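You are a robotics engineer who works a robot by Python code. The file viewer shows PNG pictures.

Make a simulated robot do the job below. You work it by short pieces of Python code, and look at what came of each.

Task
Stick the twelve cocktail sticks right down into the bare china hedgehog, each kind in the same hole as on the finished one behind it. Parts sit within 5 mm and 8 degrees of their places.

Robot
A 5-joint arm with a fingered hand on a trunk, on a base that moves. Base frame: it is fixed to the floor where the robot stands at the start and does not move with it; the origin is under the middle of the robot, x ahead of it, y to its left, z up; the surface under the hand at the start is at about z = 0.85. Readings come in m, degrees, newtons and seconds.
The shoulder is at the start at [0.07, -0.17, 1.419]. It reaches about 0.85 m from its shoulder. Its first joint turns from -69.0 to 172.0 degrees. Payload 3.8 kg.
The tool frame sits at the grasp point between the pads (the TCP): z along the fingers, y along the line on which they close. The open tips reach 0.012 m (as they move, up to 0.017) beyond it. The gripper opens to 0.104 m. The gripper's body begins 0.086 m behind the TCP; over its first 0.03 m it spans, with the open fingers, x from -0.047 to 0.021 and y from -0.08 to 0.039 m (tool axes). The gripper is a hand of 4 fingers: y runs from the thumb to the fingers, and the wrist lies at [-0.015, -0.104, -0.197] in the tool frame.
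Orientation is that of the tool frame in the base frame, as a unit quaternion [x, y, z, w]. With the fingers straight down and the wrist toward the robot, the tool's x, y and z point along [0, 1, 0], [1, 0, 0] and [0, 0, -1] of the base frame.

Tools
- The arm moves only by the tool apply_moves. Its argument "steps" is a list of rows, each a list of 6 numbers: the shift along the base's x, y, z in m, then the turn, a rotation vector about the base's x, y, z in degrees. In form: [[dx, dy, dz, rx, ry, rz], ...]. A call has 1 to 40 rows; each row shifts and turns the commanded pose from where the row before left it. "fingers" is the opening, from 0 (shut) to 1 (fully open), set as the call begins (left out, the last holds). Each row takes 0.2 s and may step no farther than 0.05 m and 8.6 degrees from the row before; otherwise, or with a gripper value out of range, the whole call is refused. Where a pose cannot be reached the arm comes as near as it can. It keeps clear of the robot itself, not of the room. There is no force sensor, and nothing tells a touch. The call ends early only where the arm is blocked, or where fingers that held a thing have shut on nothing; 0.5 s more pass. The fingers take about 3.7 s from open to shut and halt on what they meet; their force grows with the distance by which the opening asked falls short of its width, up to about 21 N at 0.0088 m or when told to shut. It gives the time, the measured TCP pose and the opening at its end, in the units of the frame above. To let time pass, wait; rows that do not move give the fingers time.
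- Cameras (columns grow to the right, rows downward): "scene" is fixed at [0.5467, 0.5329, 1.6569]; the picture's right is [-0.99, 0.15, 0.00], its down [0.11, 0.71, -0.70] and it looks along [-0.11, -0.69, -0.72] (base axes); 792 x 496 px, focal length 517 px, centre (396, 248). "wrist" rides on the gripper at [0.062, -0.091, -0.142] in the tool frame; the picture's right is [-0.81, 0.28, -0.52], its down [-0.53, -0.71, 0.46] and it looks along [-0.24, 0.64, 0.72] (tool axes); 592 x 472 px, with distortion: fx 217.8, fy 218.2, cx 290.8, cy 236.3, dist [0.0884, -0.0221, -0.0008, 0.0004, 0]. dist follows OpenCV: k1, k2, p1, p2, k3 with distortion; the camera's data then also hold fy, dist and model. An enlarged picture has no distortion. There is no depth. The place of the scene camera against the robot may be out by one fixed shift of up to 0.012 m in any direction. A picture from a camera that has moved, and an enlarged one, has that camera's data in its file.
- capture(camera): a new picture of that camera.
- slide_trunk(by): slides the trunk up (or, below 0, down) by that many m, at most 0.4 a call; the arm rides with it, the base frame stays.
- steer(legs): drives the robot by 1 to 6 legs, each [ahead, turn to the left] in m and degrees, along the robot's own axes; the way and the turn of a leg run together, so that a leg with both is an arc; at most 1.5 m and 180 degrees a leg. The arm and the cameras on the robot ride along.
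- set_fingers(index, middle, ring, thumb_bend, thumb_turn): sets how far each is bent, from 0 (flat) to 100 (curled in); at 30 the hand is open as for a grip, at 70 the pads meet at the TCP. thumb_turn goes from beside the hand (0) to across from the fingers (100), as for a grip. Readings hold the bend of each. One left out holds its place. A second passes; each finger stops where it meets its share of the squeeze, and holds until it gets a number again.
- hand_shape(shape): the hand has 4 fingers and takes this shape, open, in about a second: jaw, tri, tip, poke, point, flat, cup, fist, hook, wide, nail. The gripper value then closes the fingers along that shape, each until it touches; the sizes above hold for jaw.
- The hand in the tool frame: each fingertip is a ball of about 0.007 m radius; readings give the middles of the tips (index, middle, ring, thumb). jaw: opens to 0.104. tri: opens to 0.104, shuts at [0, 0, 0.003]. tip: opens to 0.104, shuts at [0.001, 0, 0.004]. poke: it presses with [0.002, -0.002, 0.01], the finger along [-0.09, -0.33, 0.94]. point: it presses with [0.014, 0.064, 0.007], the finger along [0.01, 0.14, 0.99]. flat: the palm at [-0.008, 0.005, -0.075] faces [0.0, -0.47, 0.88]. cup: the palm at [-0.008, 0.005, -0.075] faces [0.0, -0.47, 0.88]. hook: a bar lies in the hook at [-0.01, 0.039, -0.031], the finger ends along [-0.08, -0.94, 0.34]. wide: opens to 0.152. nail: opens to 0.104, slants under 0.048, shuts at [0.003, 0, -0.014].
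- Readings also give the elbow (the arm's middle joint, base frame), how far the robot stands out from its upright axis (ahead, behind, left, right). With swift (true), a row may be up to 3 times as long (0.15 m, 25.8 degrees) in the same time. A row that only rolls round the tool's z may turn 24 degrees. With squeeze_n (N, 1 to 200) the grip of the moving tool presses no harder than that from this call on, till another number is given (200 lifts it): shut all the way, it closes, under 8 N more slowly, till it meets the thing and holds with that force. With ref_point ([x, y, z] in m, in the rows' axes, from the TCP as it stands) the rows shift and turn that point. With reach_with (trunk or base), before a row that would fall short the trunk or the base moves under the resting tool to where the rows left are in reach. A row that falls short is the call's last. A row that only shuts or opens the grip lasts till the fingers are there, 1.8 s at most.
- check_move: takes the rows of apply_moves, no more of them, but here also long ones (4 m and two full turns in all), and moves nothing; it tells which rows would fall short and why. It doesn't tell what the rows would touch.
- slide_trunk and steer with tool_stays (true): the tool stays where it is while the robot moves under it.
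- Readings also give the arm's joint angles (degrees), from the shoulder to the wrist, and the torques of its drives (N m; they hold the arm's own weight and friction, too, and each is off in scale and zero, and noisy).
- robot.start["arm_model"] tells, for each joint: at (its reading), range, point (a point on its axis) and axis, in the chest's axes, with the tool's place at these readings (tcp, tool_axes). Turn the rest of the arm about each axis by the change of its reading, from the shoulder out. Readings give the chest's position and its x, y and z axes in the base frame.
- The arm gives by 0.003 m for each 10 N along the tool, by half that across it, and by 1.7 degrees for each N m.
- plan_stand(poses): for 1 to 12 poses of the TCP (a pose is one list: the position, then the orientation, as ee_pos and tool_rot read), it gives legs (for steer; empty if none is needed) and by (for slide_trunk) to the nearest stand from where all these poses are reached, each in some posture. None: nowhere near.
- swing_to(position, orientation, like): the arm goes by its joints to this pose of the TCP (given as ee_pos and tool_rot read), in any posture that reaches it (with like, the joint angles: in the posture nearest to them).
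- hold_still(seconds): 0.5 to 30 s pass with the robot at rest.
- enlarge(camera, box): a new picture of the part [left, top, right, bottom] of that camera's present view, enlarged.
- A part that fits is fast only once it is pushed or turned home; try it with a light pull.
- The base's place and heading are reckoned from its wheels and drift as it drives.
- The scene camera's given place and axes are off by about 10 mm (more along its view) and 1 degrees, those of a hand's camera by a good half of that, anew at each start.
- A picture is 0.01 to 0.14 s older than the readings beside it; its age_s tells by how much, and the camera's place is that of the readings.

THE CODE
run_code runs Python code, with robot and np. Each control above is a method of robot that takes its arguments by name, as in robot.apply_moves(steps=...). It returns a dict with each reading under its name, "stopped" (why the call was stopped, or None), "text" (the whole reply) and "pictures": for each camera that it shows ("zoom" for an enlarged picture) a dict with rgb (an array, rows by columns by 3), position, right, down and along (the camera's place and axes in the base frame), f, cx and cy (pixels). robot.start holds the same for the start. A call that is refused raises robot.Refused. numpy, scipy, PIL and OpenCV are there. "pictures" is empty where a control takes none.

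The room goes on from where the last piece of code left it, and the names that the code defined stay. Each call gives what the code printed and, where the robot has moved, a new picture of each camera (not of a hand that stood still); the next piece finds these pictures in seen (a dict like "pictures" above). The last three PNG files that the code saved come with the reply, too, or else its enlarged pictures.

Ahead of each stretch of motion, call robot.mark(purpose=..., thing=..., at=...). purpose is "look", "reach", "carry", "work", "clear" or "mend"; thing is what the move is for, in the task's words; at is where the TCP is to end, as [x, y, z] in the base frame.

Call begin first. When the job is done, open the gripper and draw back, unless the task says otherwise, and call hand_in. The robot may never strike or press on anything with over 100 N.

Request:
begin()

```text
The code runs in /workdir/runs/start0.
clock: 0.0
ee_pos: [0.4091, -0.643, 1.0633]
tool_rot: [0.707, 0.707, 0.001, -0.001]
opening: 0.1035
shape: jaw
bend: [30.0, 30.0, 30.0, 30.0, 97.0]
fingertips: [[0.0061, 0.0577, 0.0032], [-0.0113, 0.059, 0.0038], [-0.0271, 0.059, 0.0001], [0.0002, -0.0599, 0.0021]]
joint angles: [-53.0, 100.6, 0.0, 62.5, 0.0, 27.5, 100.6]
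joint torques: [9.38, 9.86, -0.44, -4.2, 0.0, -0.08, 0.12]
elbow: [0.1394, -0.5014, 1.4326]
trunk travel left (down, up): [-0.872, 0.068]
robot x, y, heading: [0.0027, -0.0023, -0.1]
stands out: [0.484, 0.272, 0.309, 0.707]
chest position: [0.0014, -0.0014, 1.4192]
chest axes: [[1.0, 0.0, 0.0], [0.0, 1.0, 0.0003], [0.0, -0.0003, 1.0]]
at 0 s; pictures: scene, wrist
```

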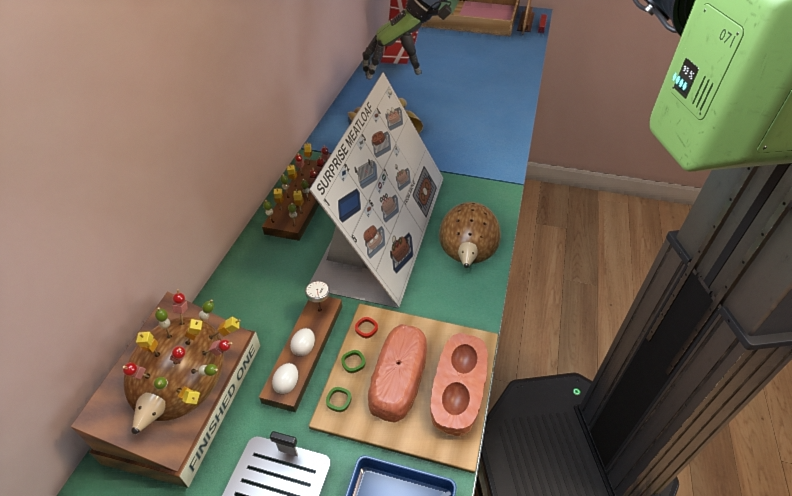

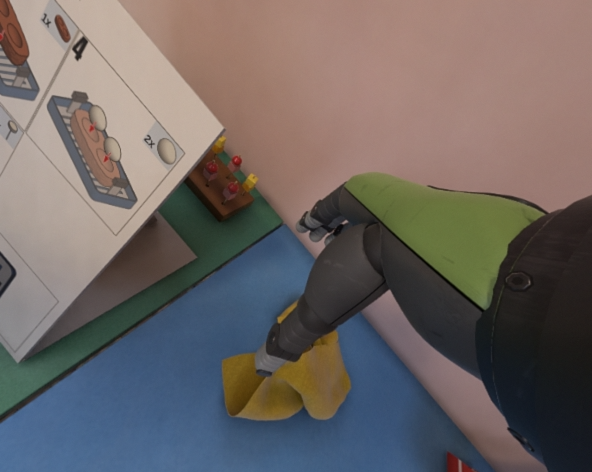

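```python
import json
s=robot.start
for k,v in s.items():
    if k not in('pictures','text'): print(k, v)
for c,p in s['pictures'].items():
    print(c,{k:v for k,v in p.items() if k!='rgb'})
from PIL import Image
def save(p,n): Image.fromarray(p['rgb']).save(n)
Z={}
for n,b in dict(fin=[100,270,270,450],bare=[420,185,520,285],rack=[245,130,355,250]).items():
    r=robot.enlarge(camera='scene',box=b); p=r['pictures']['zoom']; Z[n]=p; save(p,n+'.png'); print(p['rgb'].shape,{k:v for k,v in p.items() if k!='rgb'})
```

```text
stopped None
clock 0.0
ee_pos [0.4091, -0.643, 1.0633]
tool_rot [0.707, 0.707, 0.001, -0.001]
opening 0.1035
shape jaw
bend [30.0, 30.0, 30.0, 30.0, 97.0]
fingertips [[0.0061, 0.0577, 0.0032], [-0.0113, 0.059, 0.0038], [-0.0271, 0.059, 0.0001], [0.0002, -0.0599, 0.0021]]
joint angles [-53.0, 100.6, 0.0, 62.5, 0.0, 27.5, 100.6]
joint torques [9.38, 9.86, -0.44, -4.2, 0.0, -0.08, 0.12]
elbow [0.1394, -0.5014, 1.4326]
trunk travel left (down, up) [-0.872, 0.068]
robot x, y, heading [0.0027, -0.0023, -0.1]
stands out [0.484, 0.272, 0.309, 0.707]
chest position [0.0014, -0.0014, 1.4192]
chest axes [[1.0, 0.0, 0.0], [0.0, 1.0, 0.0003], [0.0, -0.0003, 1.0]]
arm_model {'at': [-53.0, 100.6, 0.0, 62.52, 0.0, 27.48, 100.59], 'range': [[-66.0, 170.0], [-23.0, 147.0], [0.0, 0.0], [2.0, 144.0], [0.0, 0.0], [-115.0, 115.0], [-172.0, 172.0]], 'point': [[0.07, -0.0999, 0.0001], [0.07, -0.1691, 0.0001], [0.0849, -0.2692, 0.0114], [0.1377, -0.5028, 0.0142], [0.1879, -0.5698, -0.0316], [0.3039, -0.6573, -0.1583], [0.337, -0.6573, -0.2023]], 'axis': [[0.0, -1.0, 0.0003], [-0.6018, 0.0003, 0.7986], [0.0, 0.0, 0.0], [0.785, 0.1842, 0.5915], [0.0, 0.0, 0.0], [0.785, 0.1842, 0.5915], [0.6018, -0.0002, -0.7986]], 'slides': [False, False, False, False, False, False, False], 'tcp':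 [0.4083, -0.6424, -0.3556], 'tool_axes': [[-0.0001, 1.0, -0.0004], [1.0, 0.0001, 0.0], [0.0, -0.0004, -1.0]]}
scene {'position': array([0.5467, 0.5329, 1.6569]), 'right': array([-0.9886,  0.1507,  0.    ]), 'down': array([ 0.108 ,  0.7085, -0.6974]), 'along': array([-0.1051, -0.6895, -0.7166]), 'f': 516.6, 'cx': 396.0, 'cy': 248.0, 'age_s': 0.038}
wrist {'position': array([ 0.3163, -0.5805,  1.2049]), 'right': array([ 0.275 , -0.811 ,  0.5164]), 'down': array([-0.7145, -0.5318, -0.4546]), 'along': array([ 0.6433, -0.244 , -0.7257]), 'f': 217.8, 'cx': 290.8, 'cy': 236.3, 'fy': 218.2, 'dist': array([ 0.0884, -0.0221, -0.0008,  0.0004,  0.    ]), 'model': 'radial', 'age_s': 0.022}
(496, 792, 3) {'position': array([0.5467, 0.5329, 1.6569]), 'right': array([-0.9886,  0.1507,  0.    ]), 'down': array([ 0.108 ,  0.7085, -0.6974]), 'along': array([-0.1051, -0.6895, -0.7166]), 'f': 1423.5, 'cx': 977.4, 'cy': -60.6, 'age_s': 0.038}
(496, 792, 3) {'position': array([0.5467, 0.5329, 1.6569]), 'right': array([-0.9886,  0.1507,  0.    ]), 'down': array([ 0.108 ,  0.7085, -0.6974]), 'along': array([-0.1051, -0.6895, -0.7166]), 'f': 2562.2, 'cx': 29.0, 'cy': 312.5, 'age_s': 0.038}
(496, 792, 3) {'position': array([0.5467, 0.5329, 1.6569]), 'right': array([-0.9886,  0.1507,  0.    ]), 'down': array([ 0.108 ,  0.7085, -0.6974]), 'along': array([-0.1051, -0.6895, -0.7166]), 'f': 2135.2, 'cx': 792.8, 'cy': 487.7, 'age_s': 0.038}
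at 0 s; pictures: fin.png, bare.png, rack.png
```

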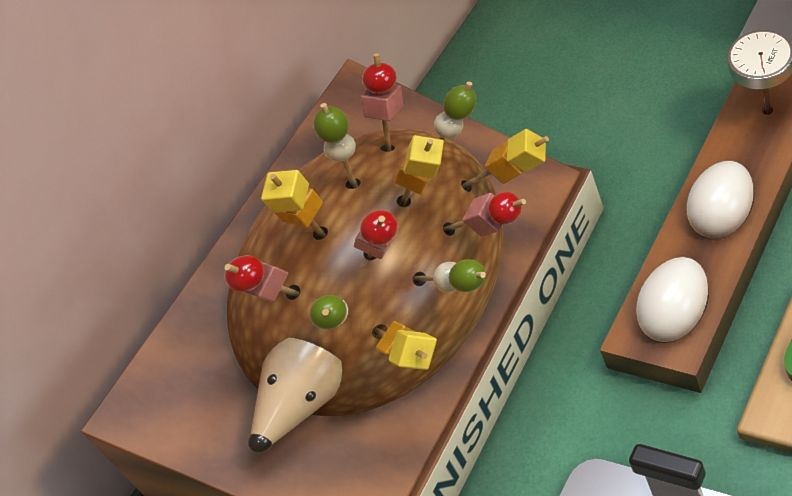

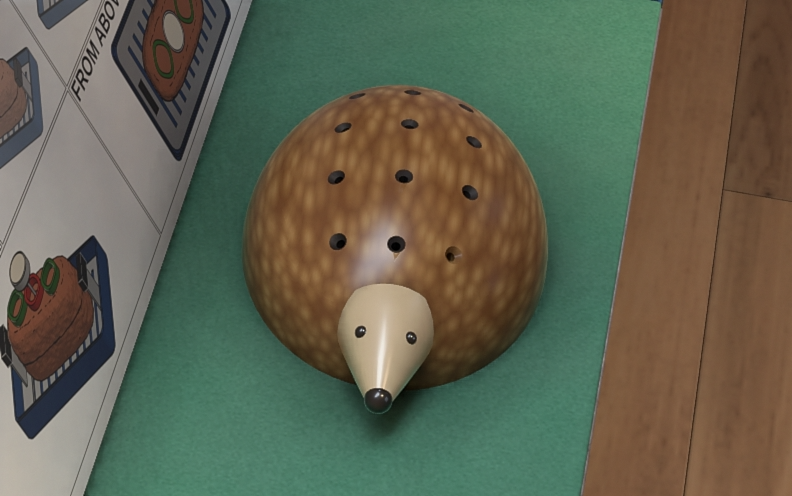

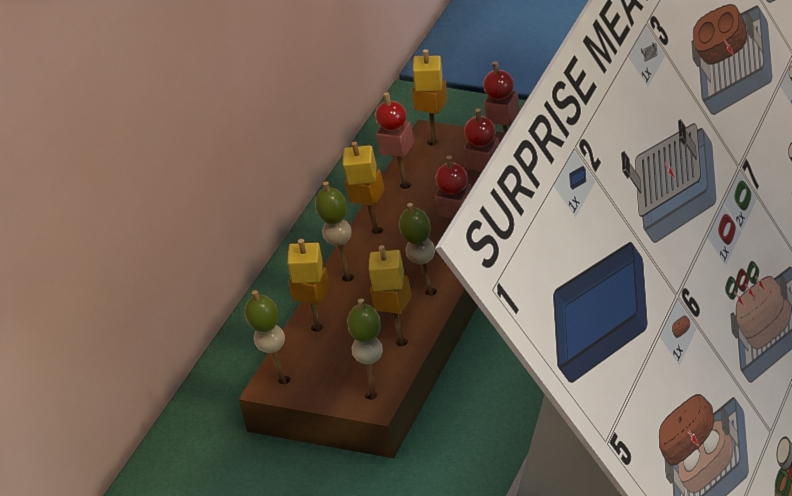

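```python
import cv2
from scipy.spatial.transform import Rotation as Rot
np.set_printoptions(precision=4,suppress=True,linewidth=150)
def ray(p,u,v):
    if 'dist' in p and p.get('dist') is not None and np.any(p['dist']):
        K=np.array([[p['f'],0,p['cx']],[0,p.get('fy',p['f']),p['cy']],[0,0,1]])
        x,y=cv2.undistortPointsIter(np.array([[[u,v]]],float),K,np.array(p['dist'],float),None,None,(3,100,1e-9))[0,0]
    else:
        x=(u-p['cx'])/p['f'];y=(v-p['cy'])/p.get('fy',p['f'])
    d=np.array(p['along'])+x*np.array(p['right'])+y*np.array(p['down'])
    return np.array(p['position']),d/np.linalg.norm(d)
def atz(p,u,v,z):
    o,d=ray(p,u,v); return o+d*(z-o[2])/d[2]
def proj(p,X):
    X=np.atleast_2d(np.array(X,float))-p['position']
    c=np.stack([X@p['right'],X@p['down'],X@p['along']],1)
    x=c[:,0]/c[:,2];y=c[:,1]/c[:,2]
    if 'dist' in p and p.get('dist') is not None:
        k1,k2,p1,p2,k3=p['dist'];r2=x*x+y*y;f=1+k1*r2+k2*r2**2+k3*r2**3
        x,y=x*f+2*p1*x*y+p2*(r2+2*x*x),y*f+p1*(r2+2*y*y)+2*p2*x*y
    return np.stack([p['cx']+p['f']*x,p['cy']+p.get('fy',p['f'])*y],1)
S=s['pictures']['scene'];W0=s['pictures']['wrist']
for n,(u,v) in dict(card_bl=(400,305),card_br=(444,177),base_backl=(311,288),edge1=(523,184),edge2=(476,490),wall1=(308,137),wall2=(60,490),rackfl=(263,234),rackfr=(299,240),box1=(189,487),box2=(260,345)).items():
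    print(n,atz(S,u,v,.85))
print('hedge',atz(Z['bare'],396,250,.87),atz(Z['bare'],378,400,.87))
for n,b in dict(card=[280,60,480,320],fin2=[115,280,250,420],hand=[340,0,470,90]).items():
    r=robot.enlarge(camera='scene',box=b); p=r['pictures']['zoom']; Z[n]=p; save(p,n+'.png')
```

```text
card_bl [ 0.4442 -0.0875  0.85  ]
card_br [ 0.2714 -0.4717  0.85  ]
base_backl [ 0.6157 -0.1576  0.85  ]
edge1 [ 0.0838 -0.4149  0.85  ]
edge2 [0.3861 0.2744 0.85  ]
wall1 [ 0.6038 -0.702   0.85  ]
wall2 [1.0018 0.1805 0.85  ]
rackfl [ 0.7161 -0.3316  0.85  ]
rackfr [ 0.6368 -0.3003  0.85  ]
box1 [0.8115 0.2052 0.85  ]
box2 [ 0.7137 -0.0347  0.85  ]
hedge [ 0.2662 -0.2378  0.87  ] [ 0.2958 -0.1524  0.87  ]
at 0 s; pictures: card.png, fin2.png, hand.png
```

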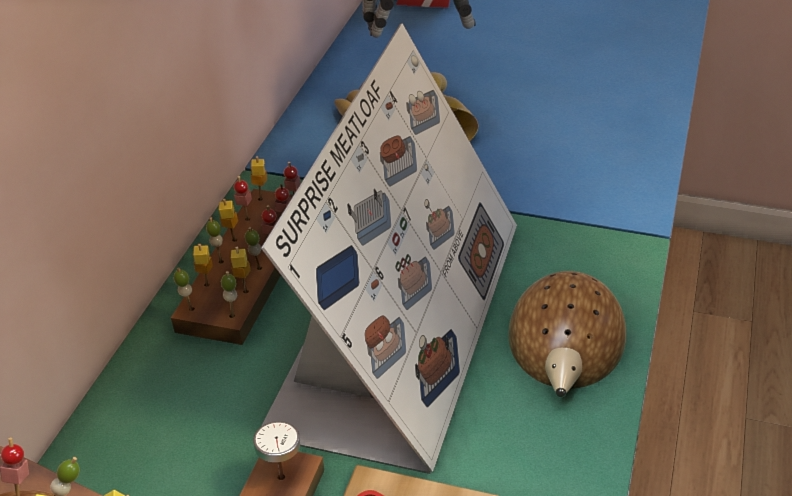

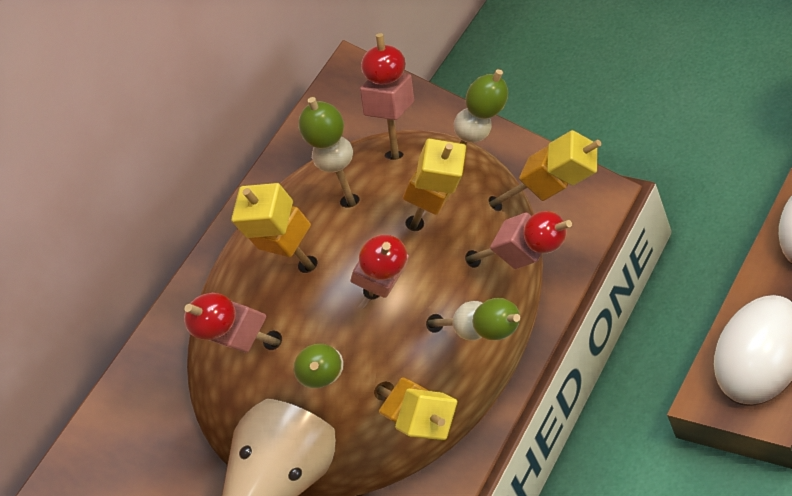

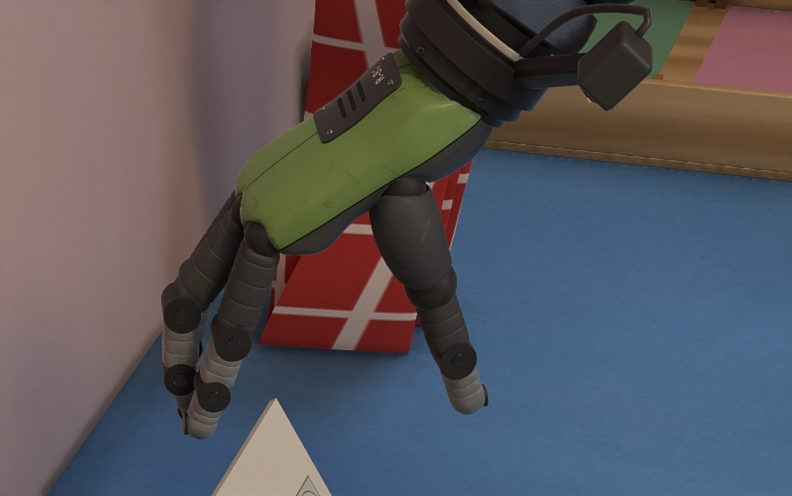

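```python
def zoom(cam,box,name=None):
    p=robot.enlarge(camera=cam,box=[float(x) for x in box])['pictures']['zoom']
    if name: Z[name]=p; save(p,name+'.png')
    return p
zoom('scene',[130,285,250,360],'finA');zoom('scene',[115,335,235,410],'finB');zoom('scene',[435,198,505,242],'bareA')
for n in['finA','finB','bareA']: print(Z[n]['f'],Z[n]['cx'],Z[n]['cy'])
```

```text
3409.4 1755.6 -243.7
3409.4 1854.6 -573.7
5823.2 -438.2 563.6
at 0 s; pictures: finA.png, finB.png, bareA.png
```

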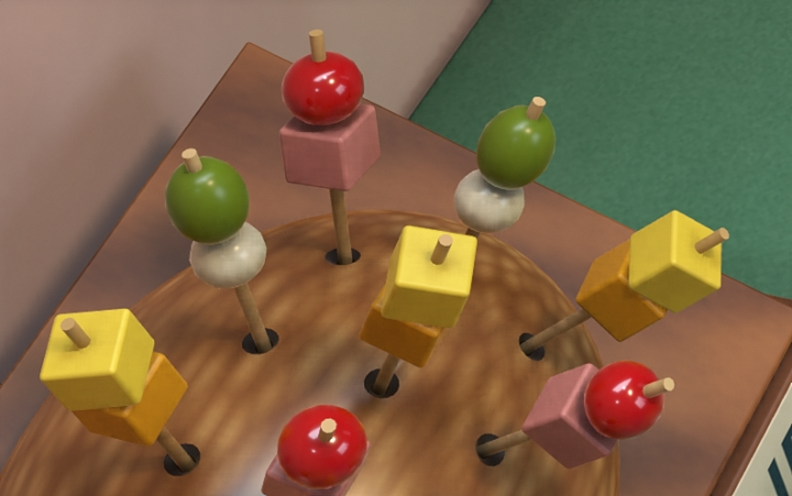

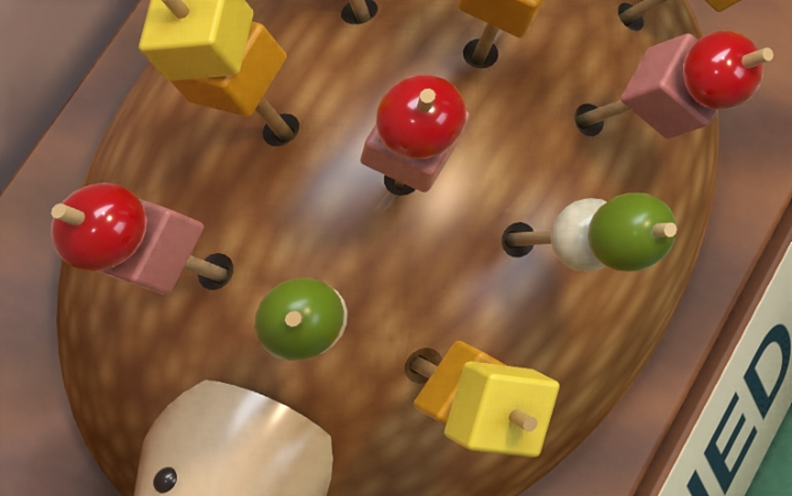

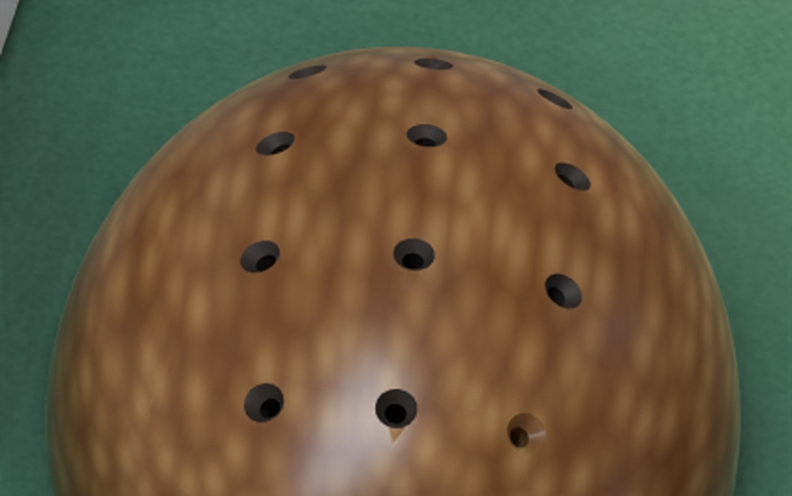

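```python
zoom('scene',[245,178,345,241],'rackA');zoom('scene',[255,138,355,201],'rackB');zoom('wrist',[170,120,290,225],'rackW')
for n in['rackA','rackB','rackW']: print(Z[n]['rgb'].shape,{k:v for k,v in Z[n].items() if k!='rgb'})
```

```text
(496, 792, 3) {'position': array([0.5467, 0.5329, 1.6569]), 'right': array([-0.9886,  0.1507,  0.    ]), 'down': array([ 0.108 ,  0.7085, -0.6974]), 'along': array([-0.1051, -0.6895, -0.7166]), 'f': 4067.0, 'cx': 1191.2, 'cy': 551.1, 'age_s': 0.038}
(496, 792, 3) {'position': array([0.5467, 0.5329, 1.6569]), 'right': array([-0.9886,  0.1507,  0.    ]), 'down': array([ 0.108 ,  0.7085, -0.6974]), 'along': array([-0.1051, -0.6895, -0.7166]), 'f': 4067.0, 'cx': 1112.4, 'cy': 866.0, 'age_s': 0.038}
(476, 592, 3) {'position': array([ 0.3163, -0.5805,  1.2049]), 'right': array([ 0.275 , -0.811 ,  0.5164]), 'down': array([-0.7145, -0.5318, -0.4546]), 'along': array([ 0.6433, -0.244 , -0.7257]), 'f': 1012.4, 'cx': 572.0, 'cy': 527.0, 'age_s': 0.022}
at 0 s; pictures: rackA.png, rackB.png, rackW.png
```

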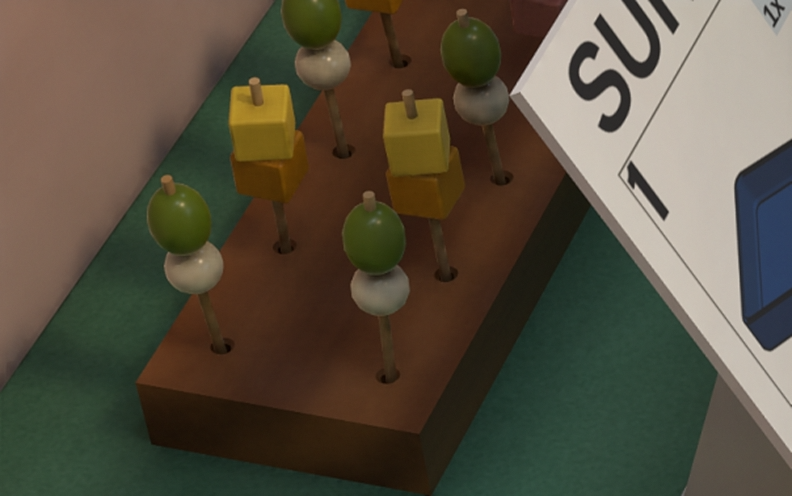

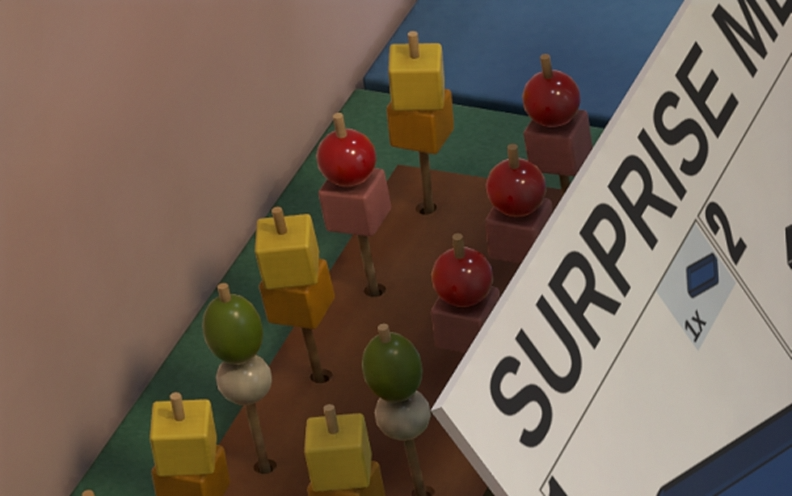

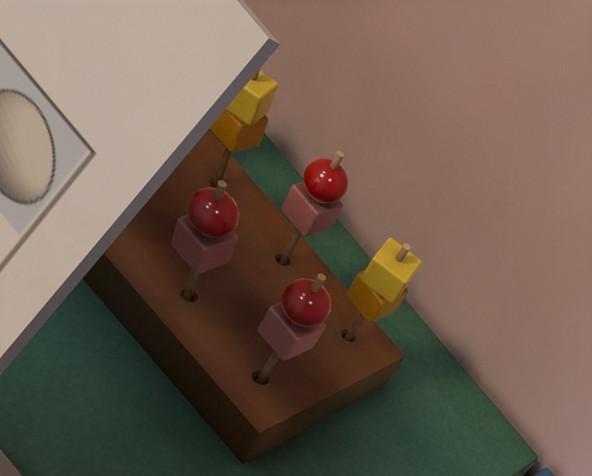

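```python
from scipy.optimize import least_squares
def tri(obs):
    A=np.zeros((3,3));b=np.zeros(3);rs=[ray(*o) for o in obs]
    for o,d in rs:
        M=np.eye(3)-np.outer(d,d);A+=M;b+=M@o
    X=np.linalg.solve(A,b)
    return X,[round(float(np.linalg.norm(np.cross(X-o,d))),4) for o,d in rs]
A_=np.array([.9158,-.4016,0]);B_=np.array([.4016,.9158,0]);Z_=np.array([0,0,1.])
def ab(X): X=np.array(X); return np.stack([X@A_,X@B_,X[...,2]],-1)
for n,o in dict(F6top=[(Z['rackB'],413,36),(Z['rackW'],406,248)],F5top=[(Z['rackB'],338,118),(Z['rackW'],340,155)],N6top=[(Z['rackB'],546,59),(Z['rackW'],321,278)],N5top=[(Z['rackB'],513,149),(Z['rackW'],222,185)],
  F6hole=[(Z['rackB'],427,209),(Z['rackW'],349,336)],F5hole=[(Z['rackB'],375,290),(Z['rackW'],283,260)],cardTR=[(Z['card'],401,24),(Z['rackW'],272,40)],cardBR=[(Z['card'],518,221),(W0,18,362)]).items():
    X,e=tri(o);print(n,X,ab(X),e)
# rack from the scene alone
c0=atz(Z['rackA'],152,443,.85);print('rack corner',c0,ab(c0))
for z in[.87,.872,.875,.878,.88]:print(z,atz(Z['rackA'],137,383,z))
for z in [1.08,1.1,1.12,1.14]: print('cardTL',z,ab(atz(Z['rackA'],518,97,z)),'TR',ab(atz(Z['card'],401,24,z)))
# finished hedgehog, symmetric fit
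fa,fb=Z['finA'],Z['finB']
holesF={(0,1):(fb,215,271),(0,-1):(fb,423,365),(1,1):(fb,281,129),(1,0):(fb,400,181),(1,-1):(fb,518,239),(2,1):(fa,261,341),(2,0):(fa,381,383),(2,-1):(fa,490,450),(3,1):(fa,343,256),(3,-1):(fa,532,347)}
topsF={(0,1):(fb,59,211),(0,0):(fb,292,320),(0,-1):(fb,529,423),(1,1):(fa,68,325),(1,0):(fb,428,96),(1,-1):(fb,671,231),(2,1):(fa,189,154),(2,0):(fa,445,240),(2,-1):(fa,668,385),(3,1):(fa,317,33),(3,0):(fa,539,101),(3,-1):(fa,724,234)}
def fitF(x,zfix=0.97):
    yaw=x[0];c=np.array([x[1],x[2],zfix]);R=Rot.from_euler('z',yaw).as_matrix()
    P=x[3:3+20].reshape(4,5);D=x[23:35].reshape(4,3);L=x[35]
    res=[];out={}
    for i in range(4):
        for j in(1,0,-1):
            h=np.array([0,P[i,0],P[i,1]]) if j==0 else np.array([j*P[i,2],P[i,3],P[i,4]])
            d=np.array([0,D[i,0],1]) if j==0 else np.array([j*D[i,1],D[i,2],1]);d=d/np.linalg.norm(d)
            out[i,j]=(h,d)
            if (i,j) in holesF: p,u,v=holesF[i,j];res+=list(proj(p,c+R@h)[0]-[u,v])
            p,u,v=topsF[i,j];res+=list(proj(p,c+R@(h+L*d))[0]-[u,v])
    res+=[1e4*P[1,0],1e4*P[1,1]]+[100*(P[i,0]-P[i,3]) for i in range(4)]
    return np.array(res),out
x0=np.r_[-.41,.8,.1,np.array([[.03*(1-i),0,.025,.03*(1-i),-.005] for i in range(4)]).ravel(),np.array([[.3*(1.5-i),.4,.3*(1.5-i)] for i in range(4)]).ravel(),.06]
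f=least_squares(lambda x:fitF(x)[0],x0,x_scale=.01);r_,o=fitF(f.x);print(np.degrees(f.x[0]),f.x[1:3],f.x[35],np.std(r_))
for k,(h,d) in o.items():print(k,h,d,np.degrees(np.arccos(d[2])).round(1),np.degrees([np.arctan2(d[0],d[2]),np.arctan2(d[1],d[2])]).round(1))
```

```text
F6top [ 0.6086 -0.5618  0.938 ] [ 0.783  -0.2701  0.938 ] [0.0126, 0.0126]
F5top [ 0.6325 -0.5227  0.9368] [ 0.7891 -0.2247  0.9368] [0.0122, 0.0122]
N6top [ 0.5697 -0.5442  0.9373] [ 0.7403 -0.2696  0.9373] [0.0135, 0.0135]
N5top [ 0.5822 -0.4999  0.9357] [ 0.7339 -0.224   0.9357] [0.0131, 0.0131]
F6hole [ 0.6138 -0.5598  0.874 ] [ 0.7869 -0.2661  0.874 ] [0.0139, 0.0139]
F5hole [ 0.6311 -0.5201  0.873 ] [ 0.7869 -0.2228  0.873 ] [0.0133, 0.0133]
cardTR [ 0.421  -0.544   1.1147] [ 0.604  -0.3291  1.1147] [0.0125, 0.0125]
cardBR [ 0.2866 -0.4826  0.8462] [ 0.4563 -0.3268  0.8462] [0.0173, 0.0173]
rack corner [ 0.7139 -0.3304  0.85  ] [ 0.7865 -0.0159  0.85  ]
0.87 [ 0.7145 -0.3342  0.87  ]
0.872 [ 0.7141 -0.332   0.872 ]
0.875 [ 0.7135 -0.3287  0.875 ]
0.878 [ 0.7128 -0.3254  0.878 ]
0.88 [ 0.7124 -0.3232  0.88  ]
cardTL 1.08 [0.6129 0.0681 1.08  ] TR [ 0.6097 -0.3769  1.08  ]
cardTL 1.1 [0.6016 0.0902 1.1   ] TR [ 0.5985 -0.3393  1.1   ]
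cardTL 1.12 [0.5903 0.1124 1.12  ] TR [ 0.5873 -0.3017  1.12  ]
cardTL 1.14 [0.579  0.1346 1.14  ] TR [ 0.5761 -0.2641  1.14  ]
-34.316094605251806 [0.8087 0.0711] 0.04334424905994448 11.555241108305717
(0, 1) [0.0273 0.032  0.0019] [0.948  0.1321 0.2895] 73.2 [73.  24.5]
(0, 0) [ 0.      0.032  -0.0328] [0.     0.1242 0.9923] 7.1 [0.  7.1]
(0, -1) [-0.0273  0.032   0.0019] [-0.948   0.1321  0.2895] 73.2 [-73.   24.5]
(1, 1) [0.0341 0.0021 0.0146] [ 0.9016 -0.2533  0.3505] 69.5 [ 68.8 -35.8]
(1, 0) [0. 0. 0.] [ 0.     -0.2864  0.9581] 16.6 [  0.  -16.6]
(1, -1) [-0.0341  0.0021  0.0146] [-0.9016 -0.2533  0.3505] 69.5 [-68.8 -35.8]
(2, 1) [ 0.0359 -0.0271  0.0252] [ 0.7607 -0.524   0.3831] 67.5 [ 63.3 -53.8]
(2, 0) [ 0.     -0.0277  0.0195] [ 0.     -0.7505  0.6609] 48.6 [  0.  -48.6]
(2, -1) [-0.0359 -0.0271  0.0252] [-0.7607 -0.524   0.3831] 67.5 [-63.3 -53.8]
(3, 1) [ 0.0321 -0.0529  0.0328] [ 0.593  -0.7071  0.3853] 67.3 [ 57.  -61.4]
(3, 0) [ 0.     -0.0529  0.045 ] [ 0.     -0.982   0.1887] 79.1 [  0.  -79.1]
(3, -1) [-0.0321 -0.0529  0.0328] [-0.593  -0.7071  0.3853] 67.3 [-57.  -61.4]
at 0 s; pictures: none, as the robot has not moved
```

```python
zoom('scene',[40,270,330,496],'stand')
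ba=Z['bareA']
holesB={(0,1):(264,402.5),(0,0):(396,408.5),(0,-1):(525.5,430.5),(1,1):(260,256.5),(1,0):(413.5,254),(1,-1):(563,291),(2,1):(275,143),(2,0):(426.5,135),(2,-1):(572.5,176.5),(3,1):(307.5,71.5),(3,0):(433.5,63.5),(3,-1):(554.5,98.5)}
def fitF(x):
    c=x[39:42];R=Rot.from_euler('zyx',x[36:39]).as_matrix() if False else Rot.from_euler('ZYX',x[36:39]).as_matrix()
    cb=np.array([x[1],x[2],0.92]);Rb=Rot.from_euler('z',x[0]).as_matrix()
    P=x[3:3+20].reshape(4,5);D=x[23:35].reshape(4,3);L=x[35]
    res=[];out={}
    for i in range(4):
        for j in(1,0,-1):
            h=np.array([0,P[i,0],P[i,1]]) if j==0 else np.array([j*P[i,2],P[i,3],P[i,4]])
            d=np.array([0,D[i,0],1]) if j==0 else np.array([j*D[i,1],D[i,2],1]);d=d/np.linalg.norm(d)
            out[i,j]=(h,d)
            if (i,j) in holesF: p,u,v=holesF[i,j];res+=list(proj(p,c+R@h)[0]-[u,v])
            p,u,v=topsF[i,j];res+=list(proj(p,c+R@(h+L*d))[0]-[u,v])
            res+=list(proj(ba,cb+Rb@h)[0]-holesB[i,j])
    res+=[1e4*P[1,0],1e4*P[1,1]]
    return np.array(res),out
x0=np.r_[-.41,.27,-.2,np.array([[.03*(1-i),0,.025,.03*(1-i),-.005] for i in range(4)]).ravel(),np.array([[.3*(1.5-i),.4,.3*(1.5-i)] for i in range(4)]).ravel(),.06,-.41,-.3,0,.8,.08,.97]
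f=least_squares(lambda x:fitF(x)[0],x0,x_scale=.01);r_,o=fitF(f.x);print(np.degrees(f.x[0]),f.x[1:3],f.x[35],np.degrees(f.x[36:39]),f.x[39:],np.std(r_))
for k,(h,d) in o.items():print(k,h,d,np.degrees(np.arccos(d[2])).round(1),np.degrees([np.arctan2(d[0],d[2]),np.arctan2(d[1],d[2])]).round(1))
```

```text
-18.58351731678841 [ 0.2697 -0.2315] 0.061495063252979626 [-22.5188 -27.7787   0.8319] [0.8042 0.0816 0.9983] 0.45471157555274144
(0, 1) [ 0.0241  0.0293 -0.0141] [0.4331 0.3492 0.8309] 33.8 [27.5 22.8]
(0, 0) [ 0.      0.0317 -0.0097] [0.     0.383  0.9237] 22.5 [ 0.  22.5]
(0, -1) [-0.0241  0.0293 -0.0141] [-0.4331  0.3492  0.8309] 33.8 [-27.5  22.8]
(1, 1) [ 0.0283 -0.0024 -0.0071] [0.4628 0.1219 0.8781] 28.6 [27.8  7.9]
(1, 0) [ 0. -0. -0.] [0.     0.1201 0.9928] 6.9 [0.  6.9]
(1, -1) [-0.0283 -0.0024 -0.0071] [-0.4628  0.1219  0.8781] 28.6 [-27.8   7.9]
(2, 1) [ 0.0283 -0.035  -0.0072] [ 0.461  -0.0969  0.8821] 28.1 [27.6 -6.3]
(2, 0) [ 0.     -0.0353 -0.0012] [ 0.     -0.1115  0.9938] 6.4 [ 0.  -6.4]
(2, -1) [-0.0283 -0.035  -0.0072] [-0.461  -0.0969  0.8821] 28.1 [-27.6  -6.3]
(3, 1) [ 0.0242 -0.0666 -0.0155] [ 0.4361 -0.3339  0.8356] 33.3 [ 27.6 -21.8]
(3, 0) [ 0.     -0.0634 -0.0072] [ 0.     -0.4258  0.9048] 25.2 [  0.  -25.2]
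(3, -1) [-0.0242 -0.0666 -0.0155] [-0.4361 -0.3339  0.8356] 33.3 [-27.6 -21.8]
at 0 s; pictures: stand.png
```

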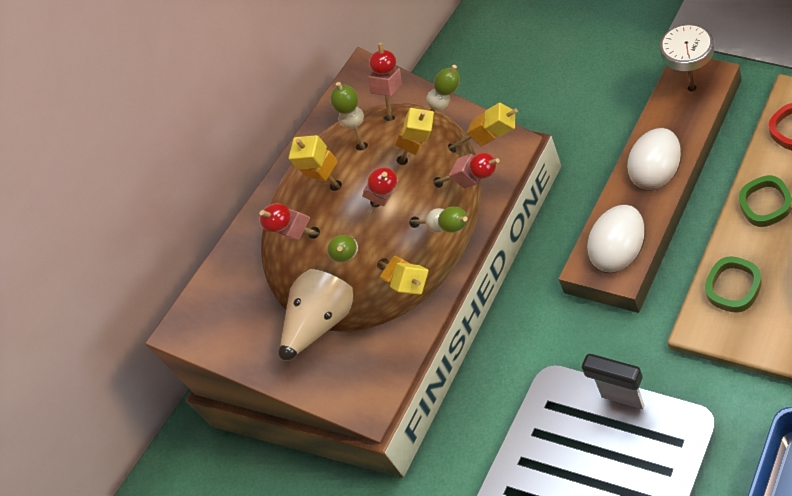

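```python
zoom('scene',[440,300,760,496],'base');zoom('scene',[560,0,792,200],'chest')
AM=s['arm_model'];JI=[0,1,3,5,6]
q0=np.array(AM['at'])[JI];JP=np.array(AM['point'])[JI];JA=np.array(AM['axis'])[JI];JA/=np.linalg.norm(JA,axis=1)[:,None]
JR=np.array(AM['range'])[JI];T0=np.array(AM['tcp']);R0=Rot.from_matrix(np.array(AM['tool_axes']).T).as_matrix()
def rod(a,t):
    K=np.array([[0,-a[2],a[1]],[a[2],0,-a[0]],[-a[1],a[0],0]]);return np.eye(3)+np.sin(t)*K+(1-np.cos(t))*K@K
def fk(q):
    R=np.eye(3);t=np.zeros(3);pts=[];ax=[]
    for i in range(5):
        pts.append(R@JP[i]+t);ax.append(R@JA[i])
        Ri=rod(JA[i],np.radians(q[i]-q0[i]));t=t+R@(JP[i]-Ri@JP[i]);R=R@Ri
    return R@T0+t,R@R0,np.array(pts),np.array(ax)
p,R,pts,ax=fk(np.zeros(5));print(p,R,pts,ax,sep='\n')
print('wrist in tool',R.T@(pts[3]-p),'J7 pt',R.T@(pts[4]-p),'J7 axis',R.T@ax[4])
print([atz(Z['rackB'],u,v,.932) for u,v in[(389,44),(443,43),(444,72),(391,74)]])
print([atz(Z['rackA'],u,v,.932) for u,v in[(383,101),(445,98),(449,134),(386,137)]])
for z in(.15,.25,.3):print(z,[atz(S,u,v,z) for u,v in[(514,380),(490,403),(580,376),(481,450)]])
```

```text
[ 0.0347 -0.1544 -0.8433]
[[ 0.0002  0.7987 -0.6017]
 [ 1.     -0.0004 -0.0002]
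 [-0.0004 -0.6017 -0.7987]]
[[ 0.07   -0.0999  0.0001]
 [ 0.07   -0.1691  0.0001]
 [ 0.0996 -0.1692 -0.3394]
 [ 0.07   -0.1693 -0.6229]
 [ 0.07   -0.1693 -0.678 ]]
[[ 0.     -1.      0.0003]
 [-1.      0.0001 -0.    ]
 [-0.0001 -1.      0.0004]
 [-0.0001 -1.      0.0004]
 [ 0.0001 -0.0004 -1.    ]]
wrist in tool [-0.015  -0.1045 -0.1973] J7 pt [-0.015  -0.0713 -0.1533] J7 axis [0.0001 0.6018 0.7986]
[array([ 0.6083, -0.5495,  0.932 ]), array([ 0.5917, -0.5475,  0.932 ]), array([ 0.592 , -0.5319,  0.932 ]), array([ 0.6081, -0.5333,  0.932 ])]
[array([ 0.6367, -0.3716,  0.932 ]), array([ 0.6196, -0.3703,  0.932 ]), array([ 0.6189, -0.3545,  0.932 ]), array([ 0.6361, -0.3558,  0.932 ])]
0.15 [array([ 0.0359, -0.2654,  0.15  ]), array([ 0.1356, -0.1987,  0.15  ]), array([-0.1826, -0.2469,  0.15  ]), array([ 0.2032, -0.0576,  0.15  ])]
0.25 [array([ 0.0698, -0.2124,  0.25  ]), array([ 0.1629, -0.1502,  0.25  ]), array([-0.1342, -0.1952,  0.25  ]), array([ 0.226 , -0.0184,  0.25  ])]
0.3 [array([ 0.0867, -0.186 ,  0.3   ]), array([ 0.1765, -0.1259,  0.3   ]), array([-0.11  , -0.1693,  0.3   ]), array([0.2374, 0.0012, 0.3   ])]
at 0 s; pictures: base.png, chest.png
```

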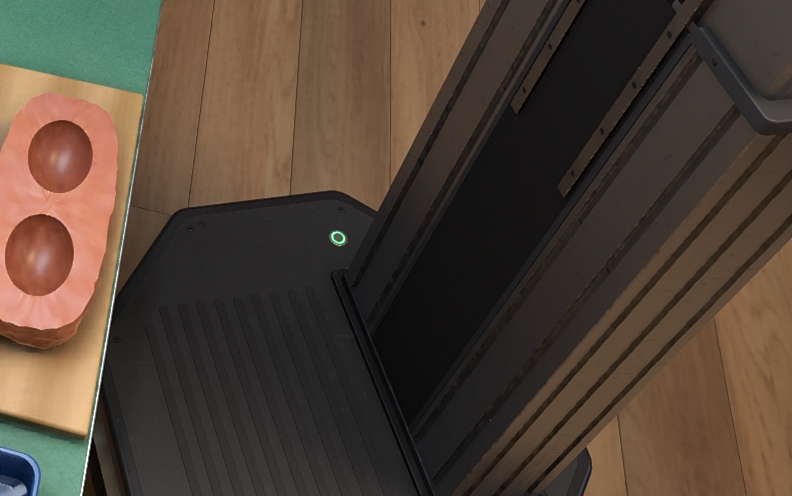

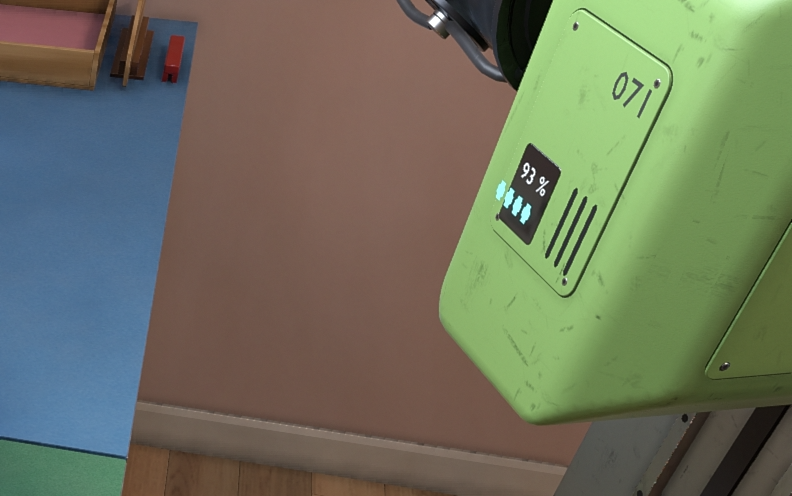

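```python
WT=np.array([-0.015,-0.1045,-0.1973]);UT=np.array([0,.6018,.7986])
UA=np.array([.0296,-.3395]);FA=np.array([-.0296,-.2835]);LU=np.linalg.norm(UA);LF=np.linalg.norm(FA)
OFF=np.arctan2(.0296,.3395)+np.arctan2(.0296,.2835)
def Rz(t): t=np.radians(t);return np.array([[np.cos(t),-np.sin(t),0],[np.sin(t),np.cos(t),0],[0,0,1]])
def Rtool(d,psi):
    # tool z = d (pointing into the hole); psi = azimuth of tool y before the least tilt
    R=Rz(psi)@np.array([[0,1,0],[1,0,0],[0,0,-1.]]);z=np.array([0,0,-1.]);d=np.array(d)/np.linalg.norm(d)
    c=np.cross(z,d);sn=np.linalg.norm(c)
    return R if sn<1e-9 else rod(c/sn,np.arctan2(sn,z@d))@R
def armw(Wv,br):
    # Wv: N x 3 wrist rel. shoulder (chest axes)
    r=np.linalg.norm(Wv,axis=1);c=(r*r-LU*LU-LF*LF)/(2*LU*LF)
    with np.errstate(invalid='ignore'):
        q4=np.arccos(c)+OFF
        wx=UA[0]+FA[0]*np.cos(q4)-FA[1]*np.sin(q4);wz=UA[1]+FA[0]*np.sin(q4)+FA[1]*np.cos(q4)
        q2=np.arcsin(Wv[:,1]/wz)
    if br:q2=np.pi-q2
    zz=wz*np.cos(q2);q1=np.arctan2(Wv[:,2],Wv[:,0])-np.arctan2(zz,wx);q1=(q1+2)%(2*np.pi)-2
    n=np.stack([np.sin(q2)*np.sin(q1),np.cos(q2),-np.sin(q2)*np.cos(q1)],1)
    return q1,q2,q4,n
def finishq(q1,q2,q4,Rc):
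    M=rod([0,-1,0],q1)@rod([-1,0,0],q2)@rod([0,-1,0],q4);u=M.T@Rc@UT
    q6=np.arctan2(u[0],-u[2]);M=M@rod([0,-1,0],q6);x=M.T@Rc[:,0];q7=np.arctan2(x[0],x[1])
    return np.degrees([q1,q2,q4,q6,q7])
HS=np.arange(1.0,1.487,.002)
def ik(P,R,base=(0,0,0),margin=3):
    Rb=Rz(base[2]);Rc=Rb.T@R;W=Rb.T@(P+R@WT-[base[0],base[1],0])-[.07,-.1692,0];u=Rc@UT;out=[]
    for br in(0,1):
        q1,q2,q4,n=armw(W-np.outer(HS,Z_),br);g=n@u
        for i in np.where(g[:-1]*g[1:]<=0)[0]:
            h=HS[i]+.002*g[i]/(g[i]-g[i+1]);a,b,c,_=armw((W-h*Z_)[None],br);q=finishq(a[0],b[0],c[0],Rc)
            if np.all(q>JR[:,0]+margin) and np.all(q<JR[:,1]-margin): out.append((h,q))
    return out
def world(h,q,base=(0,0,0)):
    p,R,pts,ax=fk(q);Rb=Rz(base[2]);o=np.array([base[0],base[1],h]);return o+Rb@p,Rb@R,o+pts@Rb.T
HANDS=np.array([[-.015,-.1045,-.197,.05],[-.015,-.088,-.175,.047],[-.015,-.071,-.153,.045],[-.015,-.05,-.125,.04],[-.012,-.02,-.105,.037],[-.012,.012,-.085,.037],[.066,-.1,-.152,.033],[-.012,.025,-.05,.03],[0,-.035,-.06,.018],[0,.025,-.02,.012],[0,-.025,-.02,.012]])
CARD=dict(a0=.448,z0=.85,a1=.602,z1=1.113,b0=-.33,b1=.10);WALL=.84
def spheres(h,q,base=(0,0,0)):
    p,R,pts=world(h,q,base);t=np.linspace(0,1,9)[:,None]
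    C=np.vstack([pts[1]+t*(pts[2]-pts[1]),pts[2]+t*(pts[3]-pts[2]),p+HANDS[:,:3]@R.T]);r=np.r_[[.06]*9,np.linspace(.055,.047,9),HANDS[:,3]]
    return C,r
def envd(C):
    c=ab(C);v=np.array([CARD['a1']-CARD['a0'],CARD['z1']-CARD['z0']]);w=c[:,[0,2]]-[CARD['a0'],CARD['z0']]
    t=np.clip(w@v/(v@v),0,1);d=np.linalg.norm(w-t[:,None]*v,axis=1);db=np.maximum(0,np.maximum(CARD['b0']-c[:,1],c[:,1]-CARD['b1']))
    return np.minimum(np.minimum(np.hypot(d,db),WALL-c[:,0]),np.where(c[:,0]>.2,c[:,2]-.85,9))
def clear(h,q,base=(0,0,0)):
    C,r=spheres(h,q,base);d=envd(C)-r;return d.min(),int(d.argmin())
print(ik(np.array(s['ee_pos']),Rot.from_quat(s['tool_rot']).as_matrix(),(.0014,-.0014,0)))
def fromab(a,b,z): return a*A_+b*B_+z*Z_
RACK={(r,k):fromab(a,-.04-.045*k,.925) for r,a in(('N',.73),('F',.778)) for k in range(6)}
Rh=Rz(-18.6);ch=np.array([.2697+.005,-.2315-.003,.92])
HOLE={k:(ch+Rh@h,Rh@d) for k,(h,d) in o.items()}
def table(P,d,base=(0,0,0),step=10):
    for psi in range(-180,180,step):
        for h,q in ik(P,Rtool(d,psi),base): print('  ',psi,round(h,3),q.round(0),np.round(clear(h,q,base),3))
for k in[('N',0),('F',0),('N',5),('F',5)]:
    print(k,RACK[k]);table(RACK[k],[0,0,-1],step=5)
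for k in[(0,1),(0,-1),(1,0),(3,1),(3,-1)]:
    h,d=HOLE[k];print(k);table(h+.05*d,-d)
```

```text
[(np.float64(1.4199623932598642), array([-52.976 , 100.4727,  62.6052,  27.5263, 100.5703]))]
('N', 0) [ 0.6525 -0.3298  0.925 ]
   -30 1.156 [ 46.  18.  85. -98.  21.] [-0.046 16.   ]
   -30 1.181 [ 44.  18.  84. -95.  21.] [-0.048 16.   ]
   -25 1.403 [ 32.  15.  59. -57.  21.] [-0.032 16.   ]
('F', 0) [ 0.6964 -0.3491  0.925 ]
   -25 1.017 [  70.   18.   66. -100.   10.] [-0.051 12.   ]
   -25 1.387 [ 45.  15.  39. -49.  18.] [-0.026 15.   ]
('N', 5) [ 0.5621 -0.5359  0.925 ]
   -70 1.099 [  50.   40.   79. -107.   43.] [-0.043 15.   ]
   -70 1.294 [ 32.  36.  69. -83.  55.] [-0.037 16.   ]
   -65 1.037 [  58.   41.   78. -111.   35.] [-0.05 14.  ]
   -65 1.359 [ 29.  34.  61. -71.  53.] [-0.037 16.   ]
   -60 1.41 [ 29.  32.  51. -59.  50.] [-0.032 16.   ]
   -55 1.455 [ 32.  30.  38. -45.  44.] [-0.026 16.   ]
   -15 1.242 [-61. 129.  73.   6. 141.] [-0.022 18.   ]
   -10 1.223 [-58. 127.  72.  10. 135.] [-0.019 18.   ]
   -5 1.204 [-55. 126.  71.  16. 130.] [-0.017 16.   ]
   0 1.186 [-53. 125.  69.  21. 125.] [-0.017 16.   ]
   5 1.166 [-51. 125.  67.  27. 121.] [-0.018 16.   ]
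   10 1.143 [-49. 125.  64.  33. 117.] [-0.017 16.   ]
   15 1.116 [-47. 126.  61.  40. 114.] [-0.015 16.   ]
   20 1.078 [-46. 127.  56.  49. 112.] [-0.018 15.   ]
('F', 5) [ 0.6061 -0.5551  0.925 ]
   -60 1.086 [ 59.  38.  64. -96.  31.] [-0.049 13.   ]
   -60 1.323 [ 42.  33.  47. -65.  43.] [-0.033 15.   ]
   -55 1.027 [ 67.  38.  62. -99.  23.] [-0.046 12.   ]
   -55 1.384 [ 44.  31.  31. -49.  38.] [-0.019 15.   ]
   -15 1.185 [-63. 133.  58.  19. 146.] [-0.001 15.   ]
   -10 1.156 [-59. 133.  57.  25. 141.] [-0.005 15.   ]
   -5 1.123 [-56. 132.  54.  32. 136.] [-0.01 15.  ]
   0 1.081 [-53. 133.  50.  40. 133.] [-0.015 15.   ]
(0, 1)
   10 1.48 [ -5.   5. 107. -97. -11.] [ 0.048 25.   ]
(0, -1)
(1, 0)
   0 1.472 [-37.  16. 129. -58.  12.] [ 0.121 25.   ]
   60 1.355 [-60. 115. 138. -20.  61.] [ 0.125 27.   ]
   70 1.359 [-61. 120. 135. -12.  57.] [ 0.125 27.   ]
   80 1.36 [-62. 125. 132.  -4.  53.] [ 0.125 27.   ]
   90 1.36 [-62. 130. 129.   3.  48.] [ 0.125 27.   ]
(3, 1)
   10 1.381 [-63.  99. 106.  14. 107.] [ 0.035 25.   ]
   20 1.369 [-61.  99. 103.  23.  99.] [ 0.037 25.   ]
   30 1.355 [-60.  99. 101.  32.  92.] [ 0.039 25.   ]
   40 1.338 [-59. 100.  98.  41.  85.] [ 0.04 23.  ]
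   50 1.32 [-59. 102.  96.  49.  79.] [ 0.042 23.   ]
   60 1.301 [-58. 104.  94.  57.  73.] [ 0.034 18.   ]
   70 1.281 [-58. 106.  93.  64.  66.] [ 0.016 18.   ]
   80 1.263 [-57. 109.  91.  71.  59.] [-0.002 18.   ]
   90 1.247 [-58. 113.  90.  77.  52.] [-0.018 18.   ]
   100 1.236 [-59. 117.  89.  82.  43.] [-0.031 18.   ]
   110 1.233 [-62. 121.  87.  86.  34.] [-0.043 18.   ]
(3, -1)
   -130 1.459 [-45.  26. 130. -82. 154.] [ 0.089 27.   ]
   30 1.468 [-55.  40.  94.  36.  17.] [ 0.088 28.   ]
   40 1.448 [-58.  46.  98.  36.  12.] [ 0.088 28.   ]
   50 1.433 [-60.  53. 101.  35.   7.] [ 0.089 28.   ]
   60 1.422 [-63.  59. 103.  35.   2.] [ 0.091 28.   ]
at 0 s; pictures: none, as the robot has not moved
```

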